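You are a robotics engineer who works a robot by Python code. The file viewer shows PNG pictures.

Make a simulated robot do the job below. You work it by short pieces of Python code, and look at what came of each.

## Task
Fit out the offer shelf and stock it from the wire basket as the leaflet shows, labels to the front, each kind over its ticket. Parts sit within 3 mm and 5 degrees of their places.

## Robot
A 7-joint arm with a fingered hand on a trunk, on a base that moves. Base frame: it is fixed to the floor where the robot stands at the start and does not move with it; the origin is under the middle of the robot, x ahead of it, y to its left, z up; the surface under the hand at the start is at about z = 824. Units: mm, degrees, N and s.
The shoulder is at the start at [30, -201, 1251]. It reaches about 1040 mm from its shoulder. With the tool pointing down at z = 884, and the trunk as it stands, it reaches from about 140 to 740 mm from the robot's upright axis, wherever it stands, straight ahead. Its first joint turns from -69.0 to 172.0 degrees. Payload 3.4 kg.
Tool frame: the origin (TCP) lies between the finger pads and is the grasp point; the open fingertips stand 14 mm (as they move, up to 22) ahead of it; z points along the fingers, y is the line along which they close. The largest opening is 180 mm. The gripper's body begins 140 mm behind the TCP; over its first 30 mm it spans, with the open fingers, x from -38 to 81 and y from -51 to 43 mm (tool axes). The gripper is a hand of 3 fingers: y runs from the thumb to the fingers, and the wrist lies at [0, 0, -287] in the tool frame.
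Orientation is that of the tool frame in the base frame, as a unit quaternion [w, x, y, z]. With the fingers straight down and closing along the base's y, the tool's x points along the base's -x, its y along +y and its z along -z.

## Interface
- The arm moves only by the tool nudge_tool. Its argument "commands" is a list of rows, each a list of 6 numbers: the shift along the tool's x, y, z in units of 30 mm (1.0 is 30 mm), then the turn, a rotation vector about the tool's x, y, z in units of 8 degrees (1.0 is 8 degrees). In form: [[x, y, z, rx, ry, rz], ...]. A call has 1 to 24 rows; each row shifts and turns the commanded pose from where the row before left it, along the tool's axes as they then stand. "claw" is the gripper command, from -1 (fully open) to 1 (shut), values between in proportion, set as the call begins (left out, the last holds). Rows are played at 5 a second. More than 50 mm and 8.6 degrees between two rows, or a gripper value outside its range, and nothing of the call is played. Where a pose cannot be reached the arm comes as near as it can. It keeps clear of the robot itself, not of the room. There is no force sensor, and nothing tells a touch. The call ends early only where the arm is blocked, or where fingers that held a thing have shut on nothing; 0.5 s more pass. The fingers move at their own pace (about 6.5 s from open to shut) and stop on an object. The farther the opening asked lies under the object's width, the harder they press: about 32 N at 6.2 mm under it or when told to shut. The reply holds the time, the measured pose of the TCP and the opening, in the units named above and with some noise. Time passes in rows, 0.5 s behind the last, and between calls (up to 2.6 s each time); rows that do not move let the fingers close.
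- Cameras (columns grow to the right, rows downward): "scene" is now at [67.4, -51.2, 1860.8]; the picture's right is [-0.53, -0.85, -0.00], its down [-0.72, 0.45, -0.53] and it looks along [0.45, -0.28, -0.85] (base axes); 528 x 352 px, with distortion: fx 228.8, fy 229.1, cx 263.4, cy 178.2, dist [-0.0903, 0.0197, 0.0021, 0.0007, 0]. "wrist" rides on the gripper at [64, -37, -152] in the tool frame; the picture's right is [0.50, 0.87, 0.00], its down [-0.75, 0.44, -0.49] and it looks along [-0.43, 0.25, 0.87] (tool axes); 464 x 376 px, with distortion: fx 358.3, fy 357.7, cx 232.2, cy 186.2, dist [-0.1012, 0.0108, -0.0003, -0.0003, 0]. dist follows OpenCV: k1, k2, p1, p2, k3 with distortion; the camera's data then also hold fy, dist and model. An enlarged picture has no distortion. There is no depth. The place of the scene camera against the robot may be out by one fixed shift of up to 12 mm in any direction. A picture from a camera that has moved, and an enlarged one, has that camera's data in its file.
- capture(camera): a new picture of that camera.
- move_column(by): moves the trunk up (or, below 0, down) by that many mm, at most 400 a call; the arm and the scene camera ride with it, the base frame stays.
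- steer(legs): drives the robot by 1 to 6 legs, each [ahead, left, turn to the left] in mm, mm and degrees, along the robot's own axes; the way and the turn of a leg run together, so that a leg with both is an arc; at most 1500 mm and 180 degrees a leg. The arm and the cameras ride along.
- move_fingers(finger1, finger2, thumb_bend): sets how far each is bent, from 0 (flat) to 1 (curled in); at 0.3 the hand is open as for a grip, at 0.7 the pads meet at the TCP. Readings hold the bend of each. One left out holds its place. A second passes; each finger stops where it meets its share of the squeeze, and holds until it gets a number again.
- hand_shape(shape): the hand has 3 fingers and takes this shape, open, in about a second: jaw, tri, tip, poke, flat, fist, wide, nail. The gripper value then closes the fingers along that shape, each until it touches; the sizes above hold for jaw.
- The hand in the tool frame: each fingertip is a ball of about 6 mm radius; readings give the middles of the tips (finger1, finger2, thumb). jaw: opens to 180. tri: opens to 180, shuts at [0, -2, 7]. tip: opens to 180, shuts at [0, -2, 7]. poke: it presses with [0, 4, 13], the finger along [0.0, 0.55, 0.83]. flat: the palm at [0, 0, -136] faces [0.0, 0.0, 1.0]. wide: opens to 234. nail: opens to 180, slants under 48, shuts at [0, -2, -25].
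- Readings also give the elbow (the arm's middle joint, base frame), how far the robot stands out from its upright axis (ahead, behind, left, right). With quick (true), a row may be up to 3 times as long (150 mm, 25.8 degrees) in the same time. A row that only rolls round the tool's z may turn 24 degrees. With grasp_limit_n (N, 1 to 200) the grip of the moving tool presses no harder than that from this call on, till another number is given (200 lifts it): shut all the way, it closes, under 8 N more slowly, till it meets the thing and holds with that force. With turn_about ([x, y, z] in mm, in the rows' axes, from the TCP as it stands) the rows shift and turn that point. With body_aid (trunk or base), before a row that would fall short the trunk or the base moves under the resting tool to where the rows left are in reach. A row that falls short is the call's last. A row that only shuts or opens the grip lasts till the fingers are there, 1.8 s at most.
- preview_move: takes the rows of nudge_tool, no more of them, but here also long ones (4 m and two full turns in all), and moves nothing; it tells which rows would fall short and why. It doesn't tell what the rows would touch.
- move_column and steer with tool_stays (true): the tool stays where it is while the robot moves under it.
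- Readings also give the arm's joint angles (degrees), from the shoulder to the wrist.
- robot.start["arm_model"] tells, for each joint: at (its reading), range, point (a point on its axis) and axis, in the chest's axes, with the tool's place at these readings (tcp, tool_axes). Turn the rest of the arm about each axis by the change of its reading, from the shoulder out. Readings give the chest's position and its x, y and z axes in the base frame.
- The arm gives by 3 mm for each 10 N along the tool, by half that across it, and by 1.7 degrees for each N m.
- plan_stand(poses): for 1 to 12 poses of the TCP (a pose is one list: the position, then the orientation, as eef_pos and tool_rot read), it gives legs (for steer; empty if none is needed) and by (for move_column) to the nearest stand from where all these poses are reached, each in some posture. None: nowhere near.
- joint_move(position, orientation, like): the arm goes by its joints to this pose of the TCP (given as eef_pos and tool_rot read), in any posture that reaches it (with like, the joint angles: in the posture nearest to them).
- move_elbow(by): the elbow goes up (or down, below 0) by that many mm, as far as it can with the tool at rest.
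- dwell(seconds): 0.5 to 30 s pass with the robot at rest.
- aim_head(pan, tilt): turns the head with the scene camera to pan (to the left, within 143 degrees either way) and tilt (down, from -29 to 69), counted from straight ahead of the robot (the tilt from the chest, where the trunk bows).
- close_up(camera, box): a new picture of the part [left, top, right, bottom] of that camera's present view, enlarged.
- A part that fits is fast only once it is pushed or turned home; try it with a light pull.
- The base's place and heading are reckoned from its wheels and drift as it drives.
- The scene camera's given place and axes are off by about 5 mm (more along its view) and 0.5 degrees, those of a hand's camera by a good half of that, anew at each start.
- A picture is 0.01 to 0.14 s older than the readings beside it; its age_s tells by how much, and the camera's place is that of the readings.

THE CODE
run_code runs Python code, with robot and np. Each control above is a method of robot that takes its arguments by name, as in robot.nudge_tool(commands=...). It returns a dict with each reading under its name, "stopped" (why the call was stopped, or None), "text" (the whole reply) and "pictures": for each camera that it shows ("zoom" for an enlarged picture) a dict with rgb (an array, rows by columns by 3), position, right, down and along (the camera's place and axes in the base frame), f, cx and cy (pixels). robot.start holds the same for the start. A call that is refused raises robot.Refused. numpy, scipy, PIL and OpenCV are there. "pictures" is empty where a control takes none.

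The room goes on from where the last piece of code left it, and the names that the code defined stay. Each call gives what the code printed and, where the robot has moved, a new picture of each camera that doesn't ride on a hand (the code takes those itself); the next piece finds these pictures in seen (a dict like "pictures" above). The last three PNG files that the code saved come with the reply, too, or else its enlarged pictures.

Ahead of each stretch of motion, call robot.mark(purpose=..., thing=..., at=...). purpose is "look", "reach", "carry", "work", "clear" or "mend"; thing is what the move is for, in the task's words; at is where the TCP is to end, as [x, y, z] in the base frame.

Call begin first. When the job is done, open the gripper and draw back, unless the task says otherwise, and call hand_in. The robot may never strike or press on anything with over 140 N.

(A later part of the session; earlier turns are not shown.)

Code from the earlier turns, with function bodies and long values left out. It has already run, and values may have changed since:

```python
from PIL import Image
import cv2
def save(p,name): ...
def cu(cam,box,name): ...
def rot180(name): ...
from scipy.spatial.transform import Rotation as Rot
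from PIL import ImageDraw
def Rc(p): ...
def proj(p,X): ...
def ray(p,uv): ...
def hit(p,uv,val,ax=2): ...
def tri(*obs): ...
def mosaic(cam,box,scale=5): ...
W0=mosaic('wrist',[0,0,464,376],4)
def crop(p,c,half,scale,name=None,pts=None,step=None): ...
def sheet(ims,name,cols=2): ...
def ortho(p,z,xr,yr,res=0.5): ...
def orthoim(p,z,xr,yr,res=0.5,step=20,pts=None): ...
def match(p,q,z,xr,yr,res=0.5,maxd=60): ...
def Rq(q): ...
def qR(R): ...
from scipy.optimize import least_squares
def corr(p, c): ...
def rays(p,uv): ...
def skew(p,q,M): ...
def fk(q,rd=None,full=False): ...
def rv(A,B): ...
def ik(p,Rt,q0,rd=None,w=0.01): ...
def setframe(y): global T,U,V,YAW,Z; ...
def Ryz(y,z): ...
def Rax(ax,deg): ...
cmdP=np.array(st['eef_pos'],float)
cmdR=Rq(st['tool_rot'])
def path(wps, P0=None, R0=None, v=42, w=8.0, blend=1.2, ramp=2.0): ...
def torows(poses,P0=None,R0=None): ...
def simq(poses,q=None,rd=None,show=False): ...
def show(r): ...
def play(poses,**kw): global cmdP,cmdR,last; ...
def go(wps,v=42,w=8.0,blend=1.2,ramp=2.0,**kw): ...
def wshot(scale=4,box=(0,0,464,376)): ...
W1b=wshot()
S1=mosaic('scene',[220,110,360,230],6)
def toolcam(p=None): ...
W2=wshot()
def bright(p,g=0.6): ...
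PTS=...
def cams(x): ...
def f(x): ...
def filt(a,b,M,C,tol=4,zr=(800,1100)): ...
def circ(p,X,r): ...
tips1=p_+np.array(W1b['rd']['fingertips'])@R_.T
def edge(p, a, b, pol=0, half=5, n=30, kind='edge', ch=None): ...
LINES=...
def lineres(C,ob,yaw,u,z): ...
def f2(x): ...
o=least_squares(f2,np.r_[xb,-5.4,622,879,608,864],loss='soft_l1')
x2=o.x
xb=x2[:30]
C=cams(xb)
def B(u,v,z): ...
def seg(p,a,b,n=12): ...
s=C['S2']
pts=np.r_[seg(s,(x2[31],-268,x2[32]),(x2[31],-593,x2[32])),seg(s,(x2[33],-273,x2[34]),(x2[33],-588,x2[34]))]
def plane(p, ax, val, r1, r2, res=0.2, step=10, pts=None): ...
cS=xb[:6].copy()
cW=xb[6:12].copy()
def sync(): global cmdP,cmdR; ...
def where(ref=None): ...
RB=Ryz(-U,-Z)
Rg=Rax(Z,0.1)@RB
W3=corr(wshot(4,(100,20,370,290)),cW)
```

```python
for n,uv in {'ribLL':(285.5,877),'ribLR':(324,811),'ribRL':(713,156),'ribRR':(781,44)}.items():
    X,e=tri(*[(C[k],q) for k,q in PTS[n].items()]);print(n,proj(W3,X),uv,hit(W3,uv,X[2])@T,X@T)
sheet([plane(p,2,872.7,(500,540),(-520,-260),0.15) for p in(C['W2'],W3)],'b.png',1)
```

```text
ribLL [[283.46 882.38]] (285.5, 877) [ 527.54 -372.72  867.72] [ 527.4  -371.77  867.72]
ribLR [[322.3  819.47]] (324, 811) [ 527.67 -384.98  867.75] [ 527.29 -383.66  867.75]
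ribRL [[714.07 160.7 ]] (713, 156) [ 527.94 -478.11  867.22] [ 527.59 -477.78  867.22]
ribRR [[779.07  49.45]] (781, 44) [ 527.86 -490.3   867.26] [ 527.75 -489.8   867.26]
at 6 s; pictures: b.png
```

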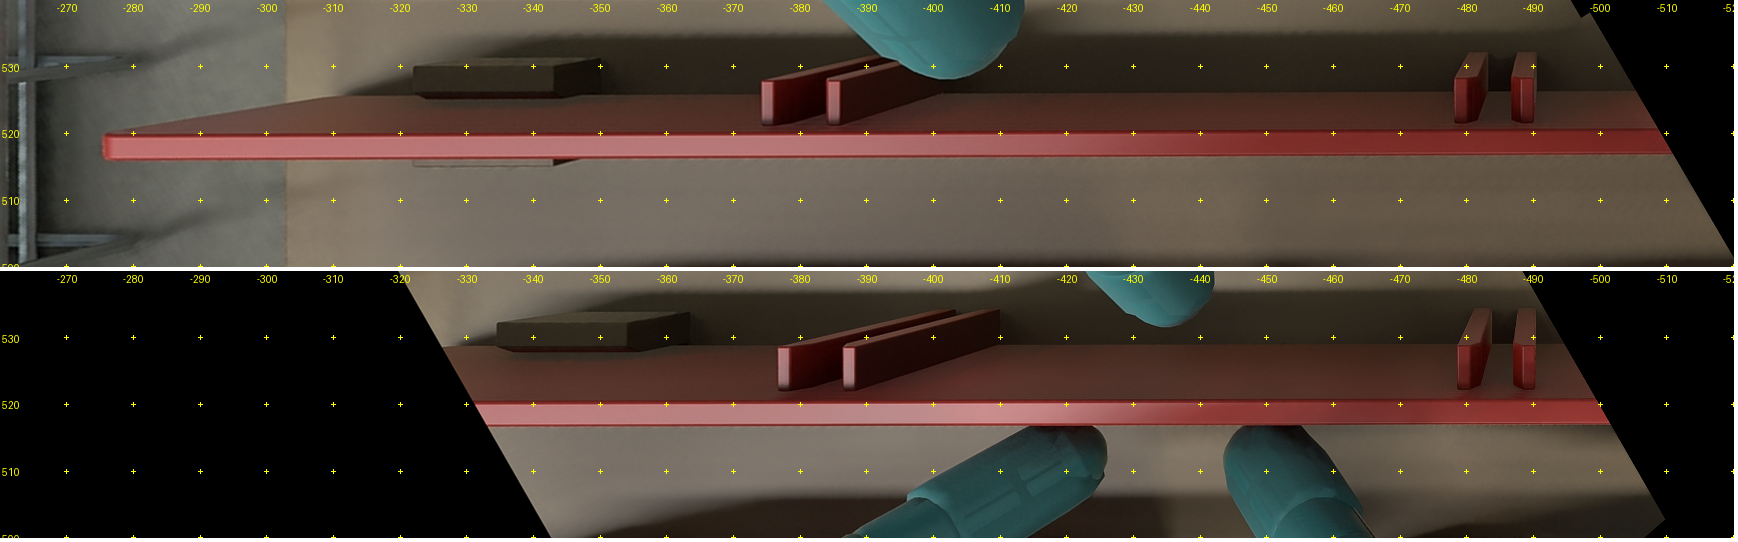

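```python
def hold(n=1,**kw): return play([(cmdP,cmdR)]*n,**kw)
r=hold(2,claw=1)
where(Rg);print(r['text'])
W4raw=wshot();W4=corr(W4raw,cW)
sheet([plane(W4,2,872.7,(495,545),(-520,-260),0.15)],'b.png',1)
```

```text
t 8.0 stop None pos [ 470.4 -479.9  869.1] err [ 0.28  0.25 -0.9 ] rot err(tool) [-0.15  0.17  0.2 ] width 2.7
  bend [0.71, 0.7, 0.69] tips [[2.7, 3.7, 6.4], [-4.5, 3.5, 8.0], [-0.9, -6.2, 5.7]] q [-45.3, 113.7, 16.5, 90.3, -72.1, 58.3, 14.2] elbow [170.6, -549.3, 1339.5] base [0.0, -2.1, 0.2] chest [12.1, -7.7, 1252.5]
TCP uvz [ 516.26 -429.91  867.94] minus cmd [ 0.46  0.79 -2.06] rot vs ref [-0.07  0.09  0.17]
time_s: 8.0
eef_pos: [470.4, -479.9, 869.1]
tool_rot: [-0.002, -0.67, 0.742, 0.0]
width: 2.7
shape: jaw
bend: [0.71, 0.7, 0.69]
fingertips: [[2.7, 3.7, 6.4], [-4.5, 3.5, 8.0], [-0.9, -6.2, 5.7]]
joint angles: [-45.3, 113.7, 16.5, 90.3, -72.1, 58.3, 14.2]
elbow: [170.6, -549.3, 1339.5]
joints allow a turn about the tool's z of: [200.0, -180.0]
trunk travel left (down, up): [-358.0, 185.0]
robot x, y, heading: [0.0, -2.1, 0.2]
stands out: [537.0, 256.0, 239.0, 635.0]
chest position: [12.1, -7.7, 1252.5]
chest axes: [[0.9994, 0.0002, -0.0341], [0.0, 1.0, 0.0062], [0.0341, -0.0062, 0.9994]]
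head pan, tilt: [-32.1, 57.8]
cam in tool [  63.67  -37.02 -150.81] [0. 0. 0.] [[0.5005, 0.8658, 0.0019], [-0.7532, 0.4364, -0.4921], [-0.4268, 0.2448, 0.8706]]
at 8 s; pictures: scene, b.png
```

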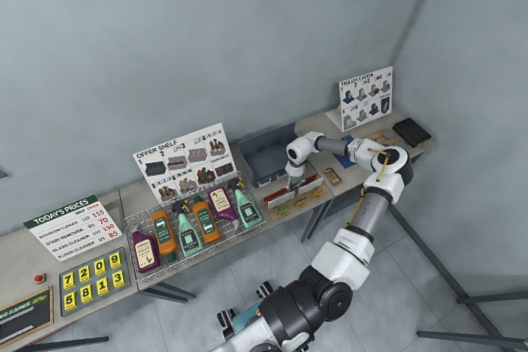

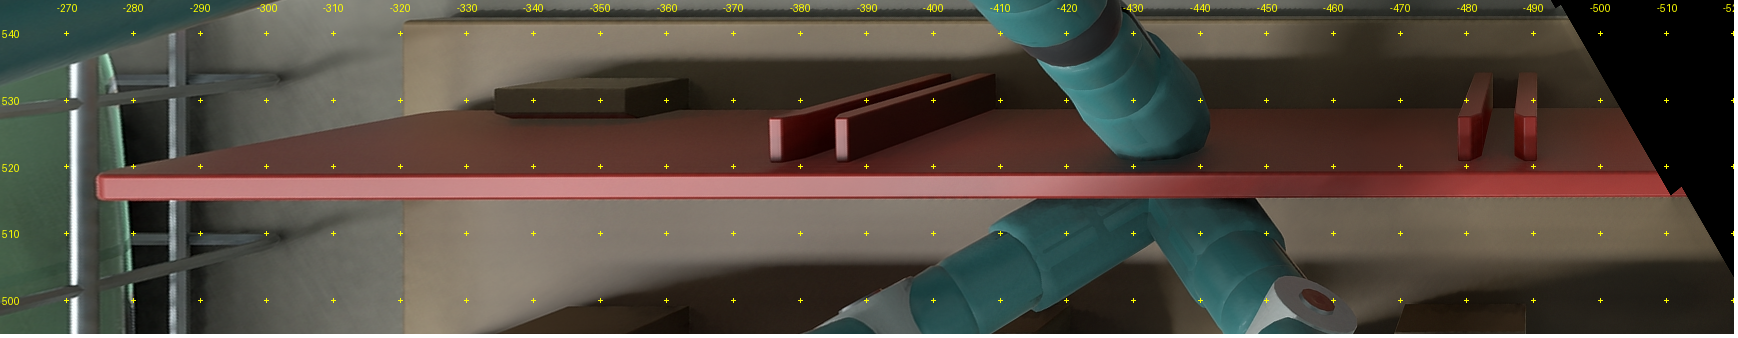

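```python
robot.mark(purpose='carry',thing='red front rail',at=B(630.6,-430,918).tolist())
c=cmdP@T
r=go([(B(c[0],c[1],895),None,15),(B(c[0],c[1],935),None),(B(570,c[1],992),None),(B(630.2,c[1],988),None)],v=30)
where(Rg)
W5raw=wshot();W5=corr(W5raw,cW)
def small(p,name,s=0.7): Image.fromarray(p['rgb']).resize((int(p['rgb'].shape[1]*s),int(p['rgb'].shape[0]*s)),Image.LANCZOS).save(name)
small(bright(W5,.8),'a.png',0.6)
S5=corr(mosaic('scene',[220,110,360,230],6),cS);save(S5,'b.png')
```

```text
t 10.7 stop None pos [ 585.6 -489.2  987.9] err [ 1.66  2.39 -0.1 ] rot err(tool) [0.01 0.16 0.11] width 2.8
  bend [0.71, 0.7, 0.69] tips [[2.9, 5.1, 7.0], [-4.6, 6.0, 6.9], [0.1, -4.9, 4.4]] q [-49.7, 127.1, 24.9, 68.0, -55.9, 70.8, 2.1] elbow [238.2, -499.8, 1379.2] base [0.1, -2.1, 0.2] chest [13.6, -6.2, 1251.1]
TCP uvz [ 631.6  -429.28  986.72] minus cmd [ 1.4   1.42 -1.28] rot vs ref [0.21 0.05 0.23]
cam in tool [  65.51  -36.33 -150.81] [0. 0. 0.] [[0.4981, 0.867, 0.004], [-0.7541, 0.4355, -0.4917], [-0.4281, 0.2419, 0.8708]]
at 11 s; pictures: scene, a.png, b.png
```

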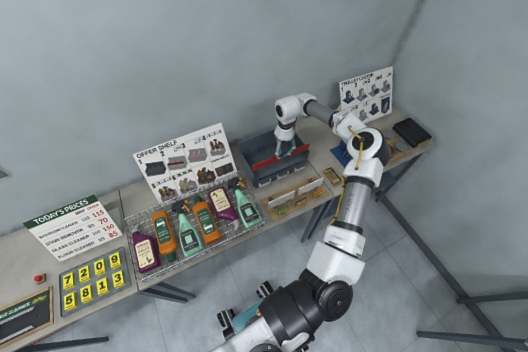

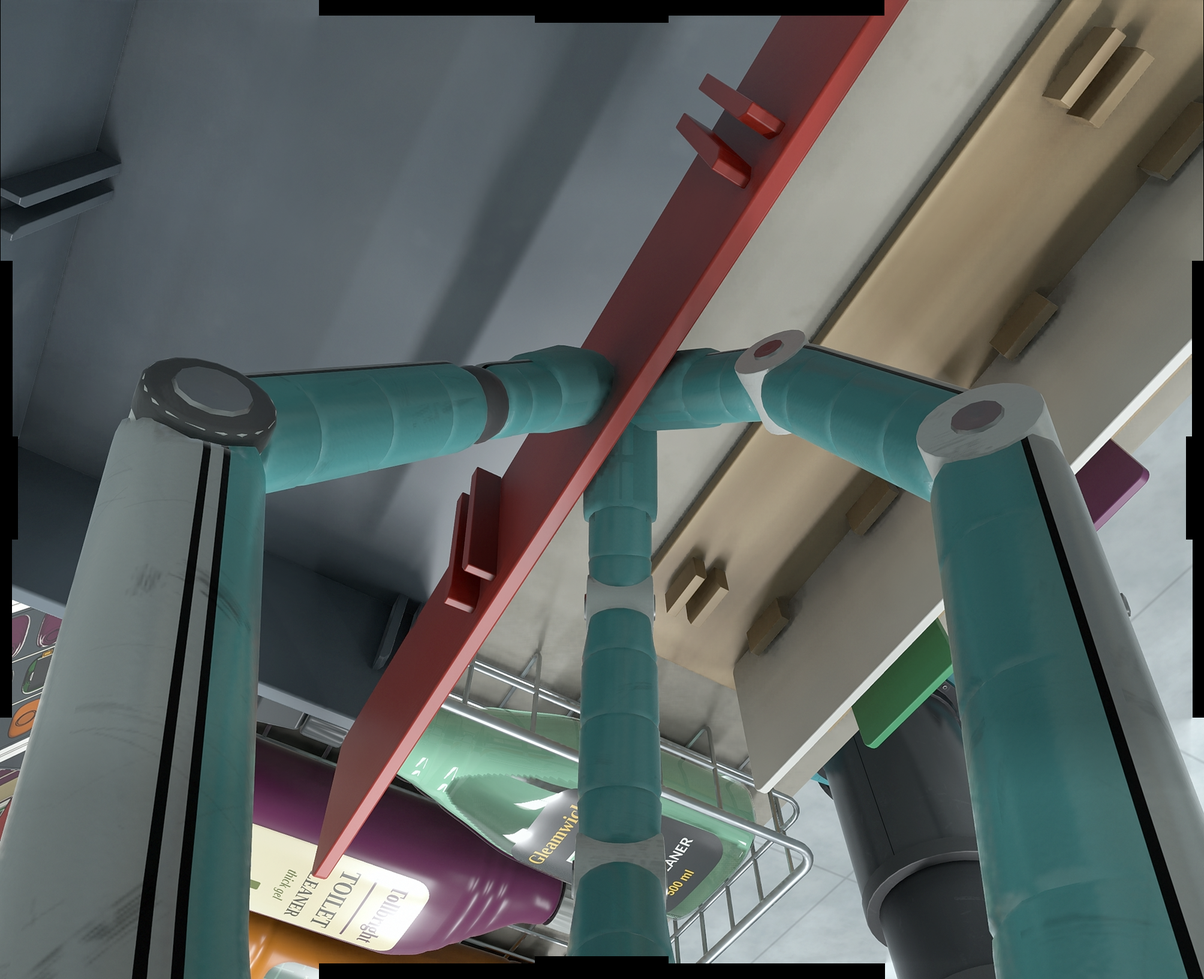

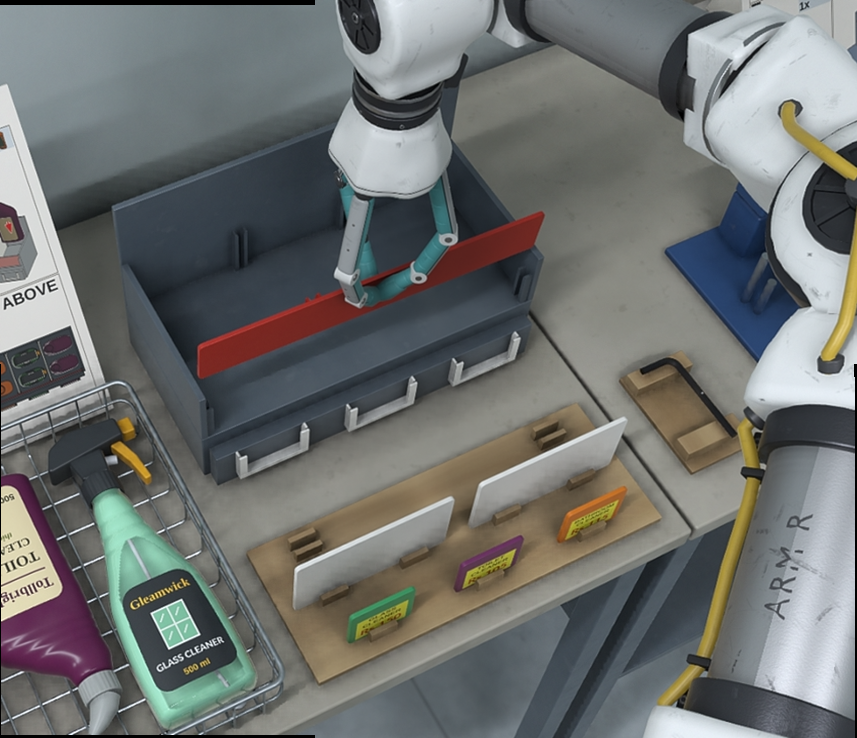

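```python
b5=bright(W5,.7);bs=bright(S5,.7)
sheet([crop(b5,(785,980),(56,50),4),crop(b5,(790,810),(56,50),4),crop(b5,(1220,175),(75,66),3),crop(b5,(1180,250),(75,66),3),
crop(b5,(650,1070),(75,66),3),crop(b5,(540,1430),(56,50),4),crop(b5,(160,295),(75,66),3),crop(b5,(60,360),(75,66),3),
crop(bs,(528,280),(28,25),8),crop(bs,(535,228),(28,25),8),crop(bs,(205,362),(28,25),8),crop(bs,(208,415),(28,25),8)],'a.png',4)
```

```text
at 11 s; pictures: a.png
```

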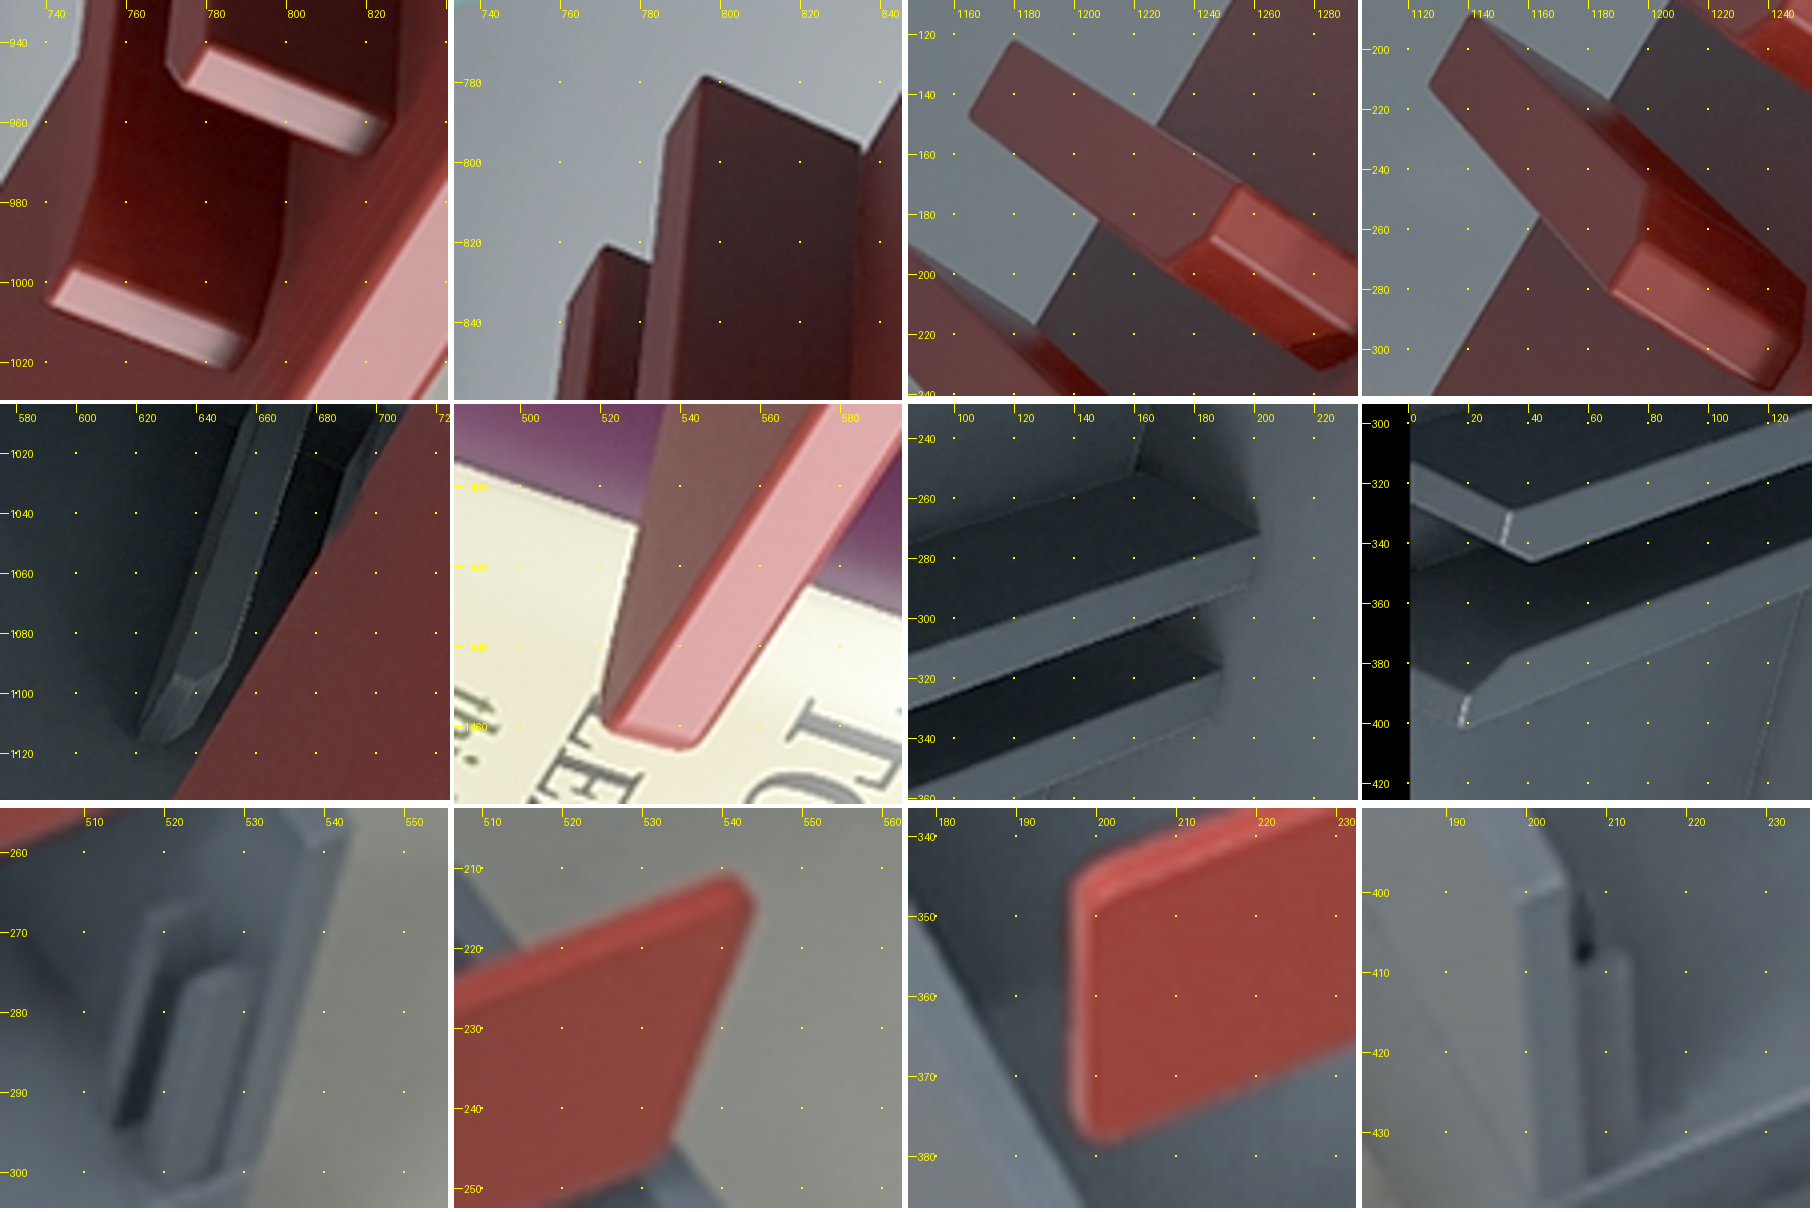

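```python
XYZ={n:tri(*[(C[k],uv) for k,uv in ob.items()])[0] for n,ob in PTS.items()}
print('static check W5',proj(W5,XYZ['slotB top FR']),(638.5,1096.5),proj(W5,XYZ['card BL']),' S5',proj(S5,XYZ['slotF top FR']),proj(S5,XYZ['side top FL']),(213,408.3),(198.7,400.7))
print('back slot',tri((W5,(33.5,330)),(C['W0'],(243,1029.7))),tri((W5,(17.5,401)),(C['W0'],(277.3,1046))))
print([tri((W5,a),(C['W0'],b))[0]@T for a,b in(((33.5,330),(243,1029.7)),((17.5,401),(277.3,1046)),((201.5,271),(305,944)),((189.5,316),(327,955.5)))])
print('right slot',hit(S5,(523,275.7),914.2)@T,hit(S5,(518,268.3),914.2)@T,'wall',hit(S5,(538.3,259.3),937.8)@T,hit(S5,(543.5,257),937.8)@T)
def posef(x): return T@Rot.from_rotvec(np.radians(x[3:6])).as_matrix(),T@x[:3]
def segres(p,uv,a,b):
    n=np.cross(a-p['position'],b-p['position']);n/=np.linalg.norm(n);return rays(p,uv)@n*p['f']
def fitpose(x0,model,segs,pts=(),d0=(),dsd=(),prior=None,halfs=(14,5,3),verbose=True):
    # model(d) -> dict of named points; segs: (picture, nameA, nameB, t0, t1, channel, sigma); pts: (picture, name, uv)
    x=np.r_[x0,d0].astype(float)
    def world(x):
        Rm,t=posef(x);return {k:t+Rm@np.array(v,float) for k,v in model(x[6:]).items()}
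    obs=[]
    def f(x):
        w=world(x);r=[segres(p,uv,w[a],w[b])/sg for p,uv,a,b,sg in obs]+[(proj(p,w[n])[0]-uv)/0.7 for p,n,uv in pts]
        r.append((x[6:]-np.array(d0))/np.array(dsd));r.append((x[:6]-x0)/np.array(prior or [30,30,30,20,20,20]));return np.concatenate(r)
    if len(pts)>=3: x=least_squares(f,x).x
    for h in halfs:
        w=world(x);obs=[]
        for p,a,b,t0,t1,ch,sg in segs:
            A,Bb=proj(p,[w[a]+(w[b]-w[a])*t0,w[a]+(w[b]-w[a])*t1]);hh=h if p['position'][2]<1600 else max(2,h//2)
            e=edge(p,A,Bb,0,hh,12,ch=ch)
            if len(e)>3: obs.append((p,e,a,b,sg))
        o=least_squares(f,x,loss='soft_l1');x=o.x
    if verbose:
        w=world(x);print('pose',x[:6],'dims',x[6:],'sd',np.sqrt(np.diag(np.linalg.inv(o.jac.T@o.jac)))[:6])
        print('  ',[(a+'-'+b,len(uv),np.round(segres(p,uv,w[a],w[b])[[0,-1]],1).tolist()) for p,uv,a,b,sg in obs],[np.round(proj(p,w[n])[0]-uv,1).tolist() for p,n,uv in pts])
    return x,world(x)
def plate(d):
    L,t,H=d[:3];m={}
    for a,u in(('f',-t/2),('b',t/2)):
        for b,v in(('L',L/2),('R',-L/2)):
            for c,z in(('t',0),('d',-H)): m[a+b+c]=(u,v,z)
    return m
def railm(d):
    m=plate(d);ur,zr=d[3:5];H=d[2]
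    m.update(ribLL=(ur,59,zr),ribLR=(ur,47.05,zr),ribRL=(ur,-47.05,zr),ribRR=(ur,-59,zr),ribLRd=(ur,47.05,-H),ribRRd=(ur,-59,-H),ribRLd=(ur,-47.05,-H));return m
RG=[1,-.5,-.5]
segs=[(C['W2'],'fLt','fRt',.03,.72,RG,1.5),(C['W0'],'bLt','bRt',.03,.28,RG,1.5),(C['W0'],'bLt','bRt',.38,.62,RG,1.5),(C['W0'],'fLd','fRd',.2,.7,RG,1.5),(C['W0'],'fLt','fLd',.2,.8,RG,1.5),(C['W2'],'bLt','bLd',.15,.5,RG,1.5),(C['S1'],'bLt','bRt',.72,.95,RG,3),(C['S1'],'fRt','fRd',.2,.8,RG,3),(C['S1'],'bLt','bLd',.2,.8,RG,3)]
xr0,wr0=fitpose([518.3,-430.7,872.7,0,0,.15],railm,segs,[(C[k],n,uv) for n in('ribLL','ribLR','ribRL','ribRR') for k,uv in PTS[n].items()],[312.5,4,45,9.1,-5.2],[3,.2,2,1,2],halfs=(4,3))
dR=xr0[6:]
segs=[(W5,'fLt','fRt',.03,.4,RG,1.5),(W5,'fLt','fRt',.56,.72,RG,1.5),(W5,'bLd','bRd',.52,.62,RG,1.5),(W5,'bLd','bRd',.03,.25,RG,1.5),(W5,'bLt','bLd',.12,.4,RG,1.5)]
segS=[(S5,'bLt','bRt',.75,.97,RG,3),(S5,'bLt','bRt',.03,.25,RG,3),(S5,'fLd','fRd',.03,.97,RG,3),(S5,'fRt','fRd',.2,.8,RG,3),(S5,'bLt','bLd',.2,.8,RG,3)]
pts=[(W5,'ribLL',(739.5,1004.7)),(W5,'ribLR',(780,940.3)),(W5,'ribRL',(1186.7,280.5)),(W5,'ribRR',(1255,169)),(W5,'ribLRd',(796,778)),(W5,'ribRRd',(1179.5,121.7)),(W5,'ribRLd',(1126.5,212))]
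for sg in(segs,segs+segS):
    xr,wr=fitpose([631,-430,991,0,0,0],railm,sg,pts,dR,[.3,.1,.3,.2,.3],halfs=(6,3))
    print({k:(wr[k]@T).round(1).tolist() for k in('fLd','bLd','fRd','bRd')})
```

```text
static check W5 [[ 640.06 1102.22]] (638.5, 1096.5) [[1019.41 1062.36]]  S5 [[213.17 408.69]] [[199.15 400.64]] (213, 408.3) (198.7, 400.7)
back slot (array([ 728.65, -458.82,  927.34]), [0.41, 0.41]) (array([ 730.01, -446.95,  927.05]), [0.5, 0.5])
[array([ 770.91, -383.61,  927.34]), array([ 771.07, -371.67,  927.05]), array([ 770.98, -383.83,  877.72]), array([ 770.78, -375.27,  878.08])]
right slot [ 628.89 -580.03  914.2 ] [ 637.75 -580.55  914.2 ] wall [ 624.01 -587.75  937.8 ] [ 624.14 -593.09  937.8 ]
pose [ 518.6  -430.81  872.79    0.27    0.14    0.18] dims [311.66   4.03  45.64   8.92  -5.27] sd [0.07 0.06 0.41 0.16 0.46 0.04]
   [('fLt-fRt', 12, [0.2, -0.2]), ('bLt-bRt', 12, [-0.1, -0.1]), ('bLt-bRt', 12, [-0.1, 0.2]), ('fLd-fRd', 12, [-0.3, 0.2]), ('fLt-fLd', 12, [0.2, -0.3]), ('bLt-bLd', 12, [-0.1, -0.0]), ('bLt-bRt', 12, [-0.8, -0.7]), ('fRt-fRd', 12, [-0.2, -0.3]), ('bLt-bLd', 12, [0.3, 0.2])] [[0.1, -0.2], [0.4, -0.1], [-0.1, 0.5], [-0.1, 0.1], [-0.5, -0.3], [-0.2, -0.2], [-0.2, 0.2], [-0.2, -0.3], [0.4, 0.1], [0.5, 0.3]]
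pose [ 631.84 -430.83  992.3     0.6    -4.86   -0.59] dims [311.71   4.07  46.71   9.06  -5.14] sd [0.07 0.06 0.3  0.11 0.14 0.03]
   [('fLt-fRt', 12, [-0.0, 0.2]), ('fLt-fRt', 12, [-0.2, -0.2]), ('bLd-bRd', 12, [0.1, 0.1]), ('bLd-bRd', 11, [0.0, 0.3]), ('bLt-bLd', 12, [-0.0, -0.2])] [[0.6, 0.0], [-0.3, 0.0], [0.2, -0.8], [-0.2, 0.5], [-0.4, 0.7], [-0.0, 0.1], [0.4, -0.2]]
{'fLd': [635.3, -274.5, 947.3], 'bLd': [639.4, -274.5, 947.6], 'fRd': [632.2, -586.2, 943.9], 'bRd': [636.3, -586.2, 944.2]}
pose [ 631.92 -430.82  992.61    0.53   -4.88   -0.57] dims [311.71   4.05  46.62   8.99  -5.35] sd [0.07 0.06 0.27 0.1  0.16 0.03]
   [('fLt-fRt', 12, [-0.0, 0.2]), ('fLt-fRt', 12, [-0.2, -0.2]), ('bLd-bRd', 12, [0.2, 0.2]), ('bLd-bRd', 11, [-0.0, 0.2]), ('bLt-bLd', 12, [0.2, -0.2]), ('bLt-bRt', 12, [-1.7, -1.7]), ('bLt-bRt', 12, [-1.5, -1.5]), ('fLd-fRd', 12, [-0.7, -1.2]), ('fRt-fRd', 12, [1.0, 0.7]), ('bLt-bLd', 12, [1.0, 0.7])] [[0.5, 0.1], [-0.4, 0.2], [-0.0, -0.6], [-0.4, 0.5], [-0.6, 1.5], [0.4, -0.2], [0.6, -0.2]]
{'fLd': [635.4, -274.5, 947.5], 'bLd': [639.4, -274.6, 947.8], 'fRd': [632.4, -586.2, 944.5], 'bRd': [636.4, -586.3, 944.8]}
at 11 s; pictures: none, as the robot has not moved
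```

```python
def sync(k=1.0):
    global cmdP,cmdR
    p,r=toolcam();cmdP=cmdP+k*(p-cmdP);cmdR=cmdR@Rot.from_rotvec(np.radians(k*rv(cmdR,r))).as_matrix()
def rel(x,raw):
    p,r=toolcam(raw);Ro,to=posef(x);return r.T@Ro,r.T@(to-p)
def toolfor(x,G):
    Ro,to=posef(np.array(x,float));r=Ro@G[0].T;return to-r@G[1],r
def go(wps,v=42,w=8.0,blend=1.2,ramp=2.0,rest=1,**kw):
    ps=path(wps,v=v,w=w,blend=blend,ramp=ramp);return play(ps+[ps[-1]]*rest,**kw)
G=rel(xr,W5raw);sync(0.85)
r=go([toolfor([632.3,-430.5,988,0,0,.15],G),toolfor([632.3,-430.5,965,0,0,.15],G)],v=10,w=4,blend=0.4,ramp=1.5)
where()
W6raw=wshot();W6=corr(W6raw,cW);S6=corr(mosaic('scene',[220,110,360,230],6),cS)
def track(p,q,uv,h=14,s=25):
    x,y=int(round(uv[0])),int(round(uv[1]));a=cv2.copyMakeBorder(p['rgb'],60,60,60,60,0);b=cv2.copyMakeBorder(q['rgb'],60+s,60+s,60+s,60+s,0)
    t=a[y+60-h:y+61+h,x+60-h:x+61+h];w=b[y+60-h:y+61+h+2*s,x+60-h:x+61+h+2*s]
    m=cv2.matchTemplate(w,t,cv2.TM_CCOEFF_NORMED);j,i=np.unravel_index(np.argmax(m[1:-1,1:-1]),(2*s-1,2*s-1));j+=1;i+=1
    sub=lambda l,c,r:0.5*(l-r)/(l-2*c+r)
    return (uv[0]+i-s+sub(*m[j,i-1:i+2]),uv[1]+j-s+sub(*m[j-1:j+2,i]))
def objpose(G,raw):
    p,r=toolcam(raw);return np.r_[(p+r@G[1])@T,rv(T,r@G[0])]
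pts6=[(W6,n,track(W5,W6,uv)) for _,n,uv in pts];print(np.array([np.array(a[2])-b[2] for a,b in zip(pts6,pts)]).T)
xr6,wr=fitpose(objpose(G,W6raw),railm,[(W6,)+s[1:] for s in segs],pts6,xr[6:],[.1]*5,halfs=(6,3))
print({k:(wr[k]@T).round(1).tolist() for k in('fLd','bLd','fRd','bRd')})
c=proj(W6,XYZ['slotB top FR'])[0]
sheet([crop(bright(W6,.6),c,(130,110),3,pts=[c]),crop(bright(S6,.7),(525,265),(43,36),9),crop(bright(S6,.7),(212,400),(43,36),9)],'a.png',2)
```

```text
t 12.3 stop None pos [ 585.2 -489.8  961.5] err [-0.17  0.25  2.36] rot err(tool) [-0.01 -0.19  0.03] width 2.8
  bend [0.71, 0.7, 0.69] tips [[2.9, 5.1, 7.0], [-4.6, 6.0, 6.9], [0.1, -4.9, 4.4]] q [-55.9, 130.3, 25.1, 62.6, -52.3, 73.0, -1.1] elbow [265.2, -486.0, 1366.3] base [0.0, -2.1, 0.2] chest [13.8, -6.1, 1251.1]
TCP uvz [ 630.54 -429.5   959.73] minus cmd [-0.92 -0.48  0.59] rot vs ref [ 0.05 -0.16  0.09]
cam in tool [  64.66  -36.19 -150.24] [0. 0. 0.] [[0.4991, 0.8666, 0.0007], [-0.7548, 0.4352, -0.4908], [-0.4257, 0.2445, 0.8712]]
[[-0.05 -0.04  0.1   0.26 -0.43 -0.3  -0.36]
 [ 0.19  0.14  0.02  0.01  0.01 -0.22 -0.07]]
pose [ 631.31 -431.01  965.48    0.23   -0.14    0.02] dims [311.72   4.07  46.66   9.01  -5.32] sd [0.07 0.06 0.17 0.1  0.09 0.03]
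   [('fLt-fRt', 12, [0.4, -0.0]), ('fLt-fRt', 12, [0.0, -0.2]), ('bLd-bRd', 12, [0.1, 0.1]), ('bLd-bRd', 11, [-0.2, 0.3]), ('bLt-bLd', 12, [-0.0, -0.2])] [[0.6, -0.1], [-0.2, -0.0], [0.1, -0.8], [-0.4, 0.5], [-0.5, 1.3], [0.1, 0.1], [0.5, -0.2]]
{'fLd': [629.3, -275.0, 919.4], 'bLd': [633.4, -275.0, 919.5], 'fRd': [629.5, -586.7, 918.2], 'bRd': [633.5, -586.7, 918.2]}
at 12 s; pictures: scene, a.png
```

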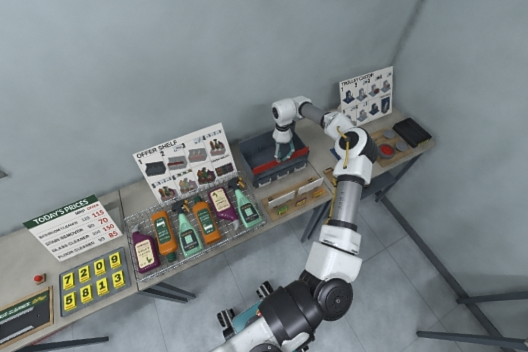

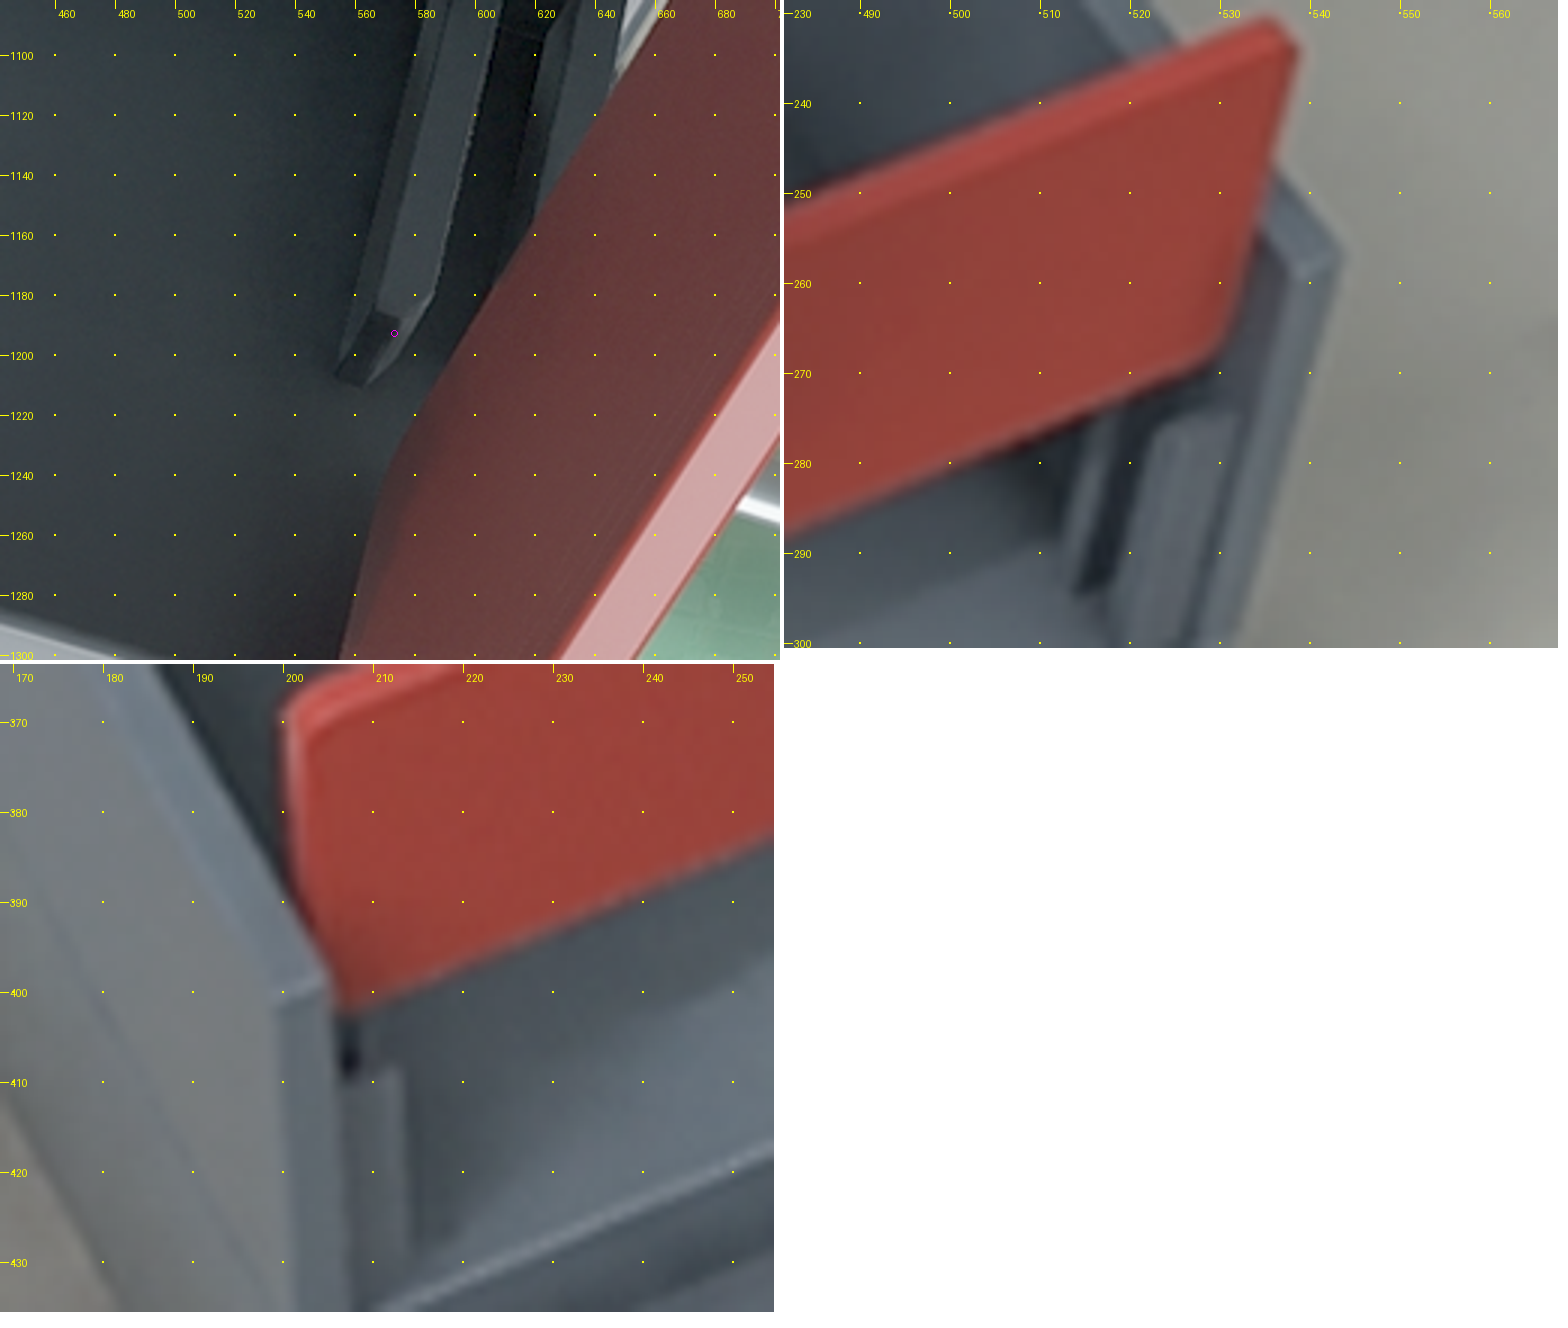

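```python
print(hit(W6,(575.5,1188),913.9)@T)
def shift(du,dv,dz): return cmdP+B(du,dv,dz)
r=go([(shift(.7,.3,-3),None,4),(shift(.7,.3,-14),None,5),(shift(.7,.3,-44.5),None)],v=8,blend=0.3,ramp=1)
where()
W7raw=wshot();W7=corr(W7raw,cW);S7=corr(mosaic('scene',[220,110,360,230],6),cS)
pts7=[(W7,n,track(W6,W7,uv)) for _,n,uv in pts6];print(np.array([np.array(a[2])-b[2] for a,b in zip(pts7,pts6)]).T)
print(objpose(G,W7raw))
xr7,wr=fitpose(objpose(G,W7raw),railm,[(W7,)+s[1:] for s in segs[:4]],pts7,xr[6:],[.1]*5,halfs=(6,3))
print({k:(wr[k]@T).round(1).tolist() for k in('fLd','bLd','fRd','bRd')})
c=proj(W7,XYZ['slotB top FR'])[0]
sheet([crop(bright(W7,.6),c+[30,-70],(195,165),2,pts=[c]),crop(bright(S7,.7),(370,340),(195,165),2)],'a.png',2)
```

```text
[ 636.03 -281.78  913.9 ]
t 14.1 stop None pos [ 586.4 -490.4  927.9] err [ 0.31 -0.58 13.26] rot err(tool) [ 0.48 -0.06  0.28] width 4.0
  bend [0.7, 0.7, 0.69] tips [[2.9, 5.1, 7.0], [-3.0, 4.3, 6.4], [-0.6, -4.5, 5.0]] q [-60.5, 130.3, 27.0, 61.5, -52.8, 70.0, -1.0] elbow [273.0, -485.3, 1346.2] base [0.1, -2.2, 0.2] chest [10.4, -7.4, 1250.7]
TCP uvz [ 631.61 -429.38  927.21] minus cmd [-0.55 -0.66 12.57] rot vs ref [ 0.33 -0.11  0.31]
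cam in tool [  64.26  -36.49 -151.09] [0. 0. 0.] [[0.4995, 0.8663, -0.0018], [-0.754, 0.4338, -0.4934], [-0.4267, 0.2479, 0.8697]]
[[  7.67   8.79   8.99   7.87   3.95 -21.03 -12.13]
 [ 19.31  15.71  -8.89  -9.98  22.73   2.    -8.45]]
[ 632.41 -430.87  933.07    0.09   -0.34   -0.17]
pose [ 631.72 -432.36  935.53    2.24   -0.72    0.38] dims [311.71   3.7   46.6    9.09  -5.35] sd [0.2  0.06 0.26 0.19 0.35 0.07]
   [('fLt-fRt', 12, [-0.0, 0.0]), ('fLt-fRt', 12, [-0.2, 0.2]), ('bLd-bRd', 12, [0.3, -0.1]), ('bLd-bRd', 11, [-0.3, 1.2])] [[1.7, 0.3], [0.2, 0.6], [-0.6, -0.3], [-1.2, -0.3], [-2.1, -3.3], [18.4, 0.1], [11.2, 11.4]]
{'fLd': [629.4, -274.8, 895.0], 'bLd': [633.1, -274.8, 895.1], 'fRd': [631.5, -586.3, 882.9], 'bRd': [635.2, -586.3, 882.9]}
at 14 s; pictures: scene, a.png
```

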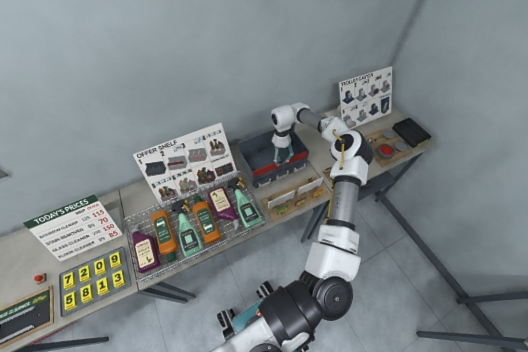

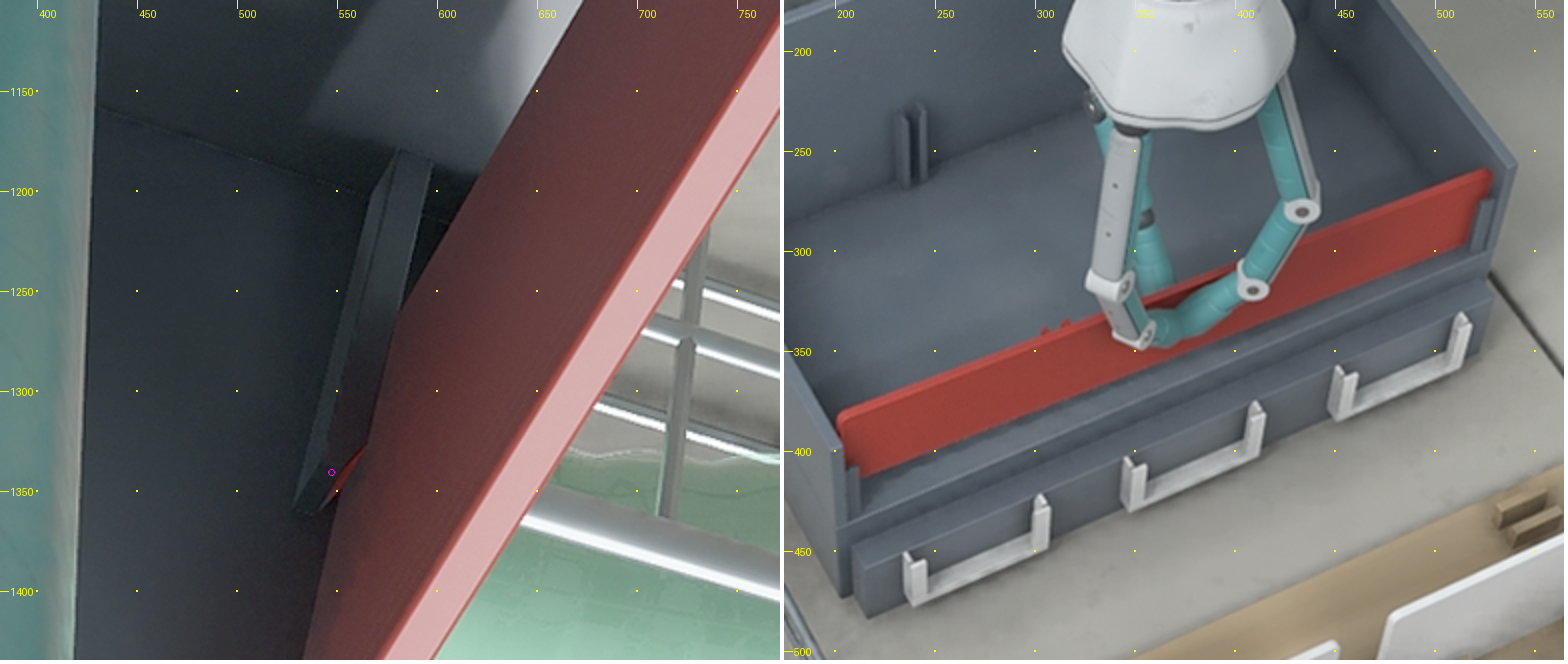

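```python
xr7,wr=fitpose([631.7,-432,937,3.5,-.5,.3],railm,[(W7,)+s[1:] for s in segs[:4]]+[(S7,'bLt','bRt',.75,.97,RG,2),(S7,'bLt','bRt',.03,.25,RG,2),(S7,'fLd','fRd',.06,.94,RG,2)],pts7[:4],xr[6:],[.1]*5,halfs=(16,8,3))
print({k:(wr[k]@T).round(1).tolist() for k in wr if k[0]!='r'})
b7=bright(W7,.6)
crop(b7,(900,800),(500,760),0.9,'a.png',pts=proj(W7,list(wr.values())))
sheet([crop(bright(S7,.7),(520,282),(43,36),9,pts=proj(S7,list(wr.values()))),crop(bright(S7,.7),(222,410),(43,36),9,pts=proj(S7,list(wr.values())))],'b.png',2)
```

```text
pose [ 631.9  -432.44  935.42    2.85    0.22    0.13] dims [311.71   4.07  46.6    8.93  -5.43] sd [0.09 0.06 0.22 0.19 0.15 0.06]
   [('fLt-fRt', 12, [0.9, 0.2]), ('fLt-fRt', 12, [-0.2, -0.2]), ('bLd-bRd', 12, [0.2, 0.2]), ('bLd-bRd', 12, [-0.7, -0.2]), ('bLt-bRt', 12, [-0.8, -0.5]), ('bLt-bRt', 12, [-1.7, -1.5]), ('fLd-fRd', 12, [-1.5, -0.5])] [[0.3, 0.7], [-0.7, 0.5], [0.4, -0.8], [-0.4, -0.1]]
{'fLt': [629.5, -276.8, 943.2], 'fLd': [629.4, -274.5, 896.6], 'fRt': [630.2, -588.1, 927.7], 'fRd': [630.0, -585.8, 881.1], 'bLt': [633.6, -276.8, 943.2], 'bLd': [633.4, -274.5, 896.6], 'bRt': [634.3, -588.1, 927.7], 'bRd': [634.1, -585.8, 881.1]}
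at 14 s; pictures: a.png, b.png
```

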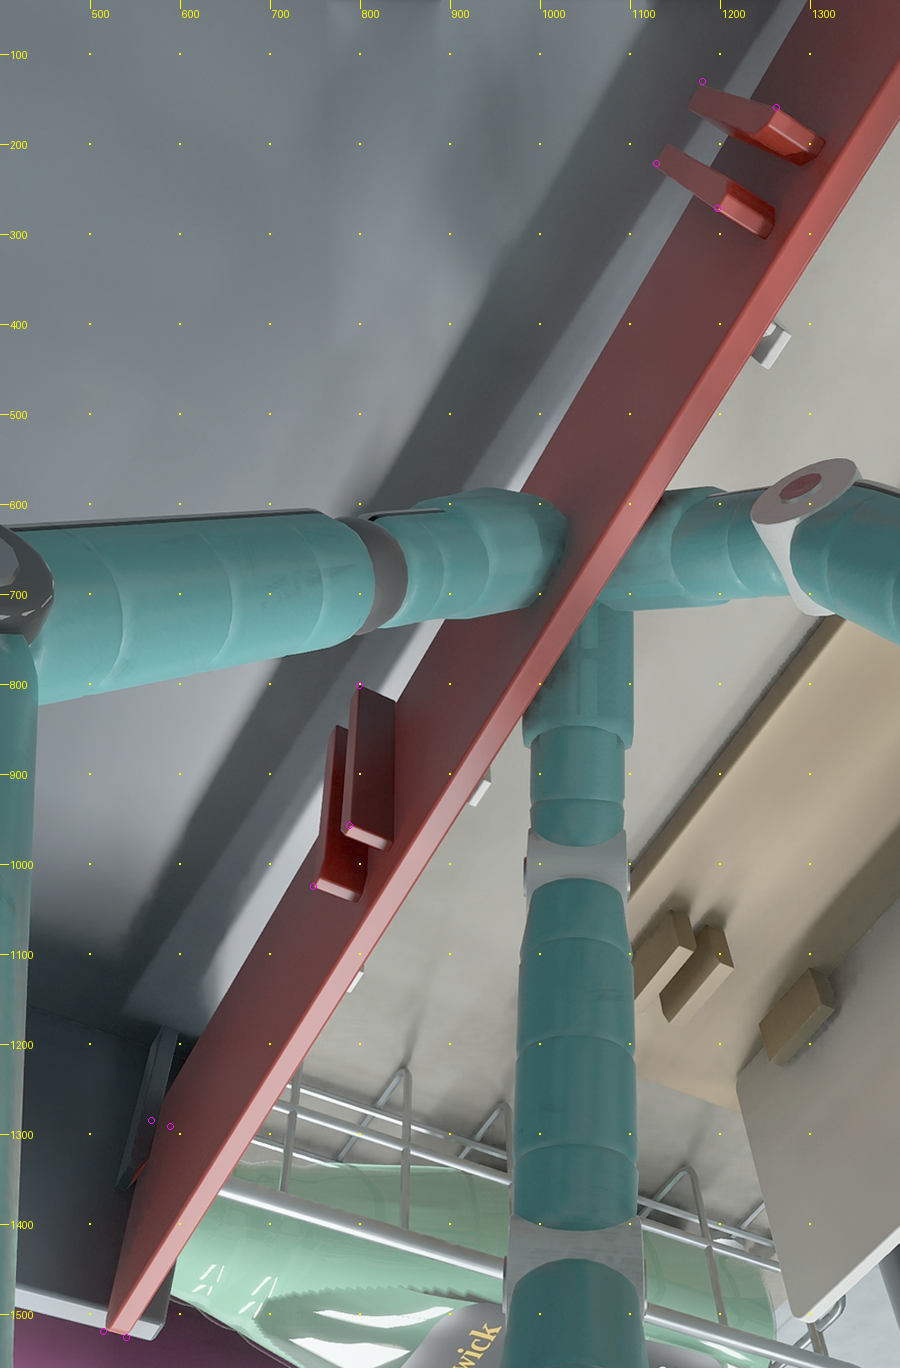

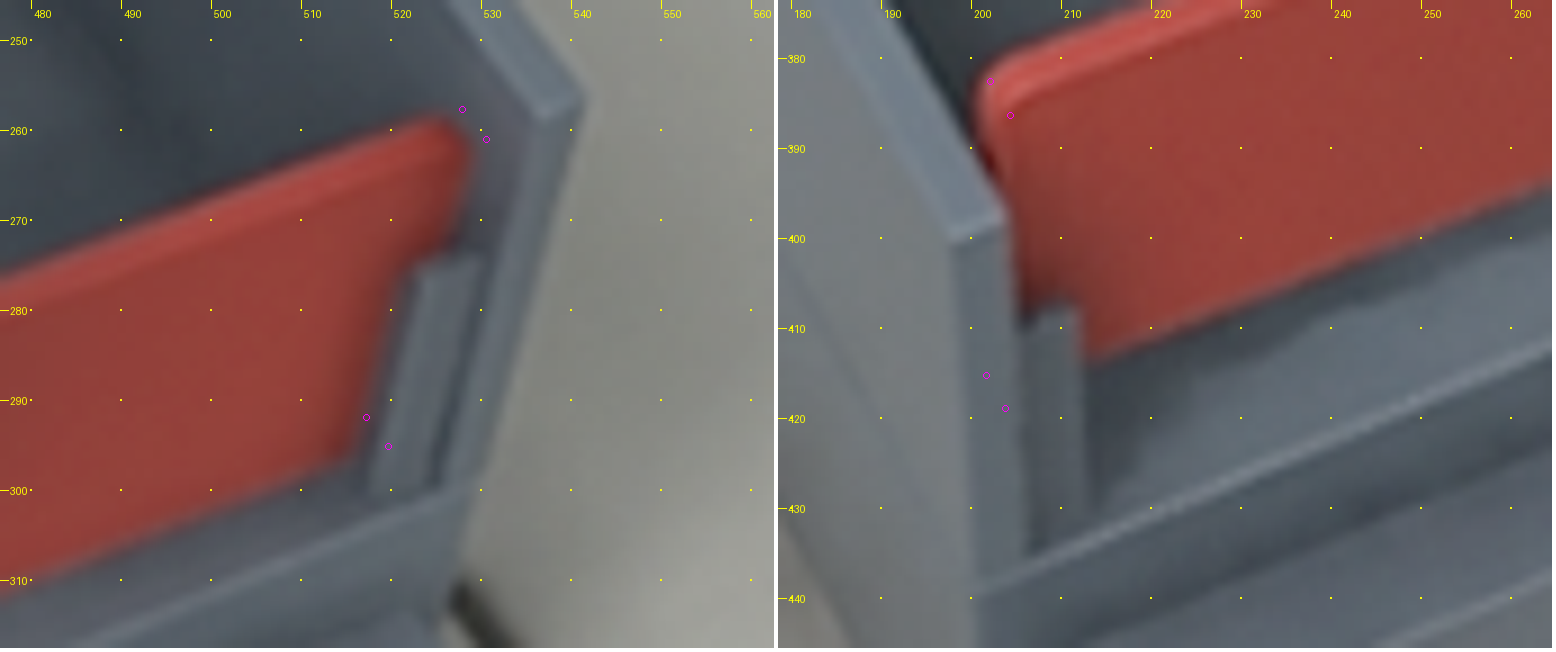

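```python
def pedge(p,a,b,half=8,pol=0,n=12,**k):
    A,Bb=proj(p,[B(*a),B(*b)]);return edge(p,A,Bb,pol,half,n,**k)
obs={}
for n,p,(ua,ub) in(('W5',W5,(642,660)),('W6',W6,(640,655)),('W7',W7,(638,650)),('W1',C['W1'],(632,680)),('W0',C['W0'],(640,760))):
    e=pedge(p,(ua,-273.5,937.5),(ub,-273.5,937.5),8);obs[n]=(p,e)
    print(n,(p['position']@T),len(e),[np.round(np.mean([(hit(p,q,z)@T)[1] for q in e]),2) for z in(936,937,938)])
c=proj(W7,XYZ['slotB top FR'])[0]
sheet([crop(bright(W7,.4),c+[15,0],(60,60),6,pts=[c]),crop(bright(W7,.4),(590,1220),(60,60),6)],'a.png',2)
```

```text
W5 [ 669.   -490.8  1141.23] 12 [np.float64(-272.51), np.float64(-273.58), np.float64(-274.64)]
W6 [ 681.5  -489.53 1110.91] 12 [np.float64(-272.03), np.float64(-273.27), np.float64(-274.51)]
W7 [ 681.59 -489.42 1078.72] 11 [np.float64(-271.2), np.float64(-272.73), np.float64(-274.26)]
W1 [ 477.17 -475.43 1215.38] 12 [np.float64(-272.12), np.float64(-272.84), np.float64(-273.57)]
W0 [ 375.65 -352.33 1308.74] 12 [np.float64(-272.81), np.float64(-273.02), np.float64(-273.23)]
at 14 s; pictures: a.png
```

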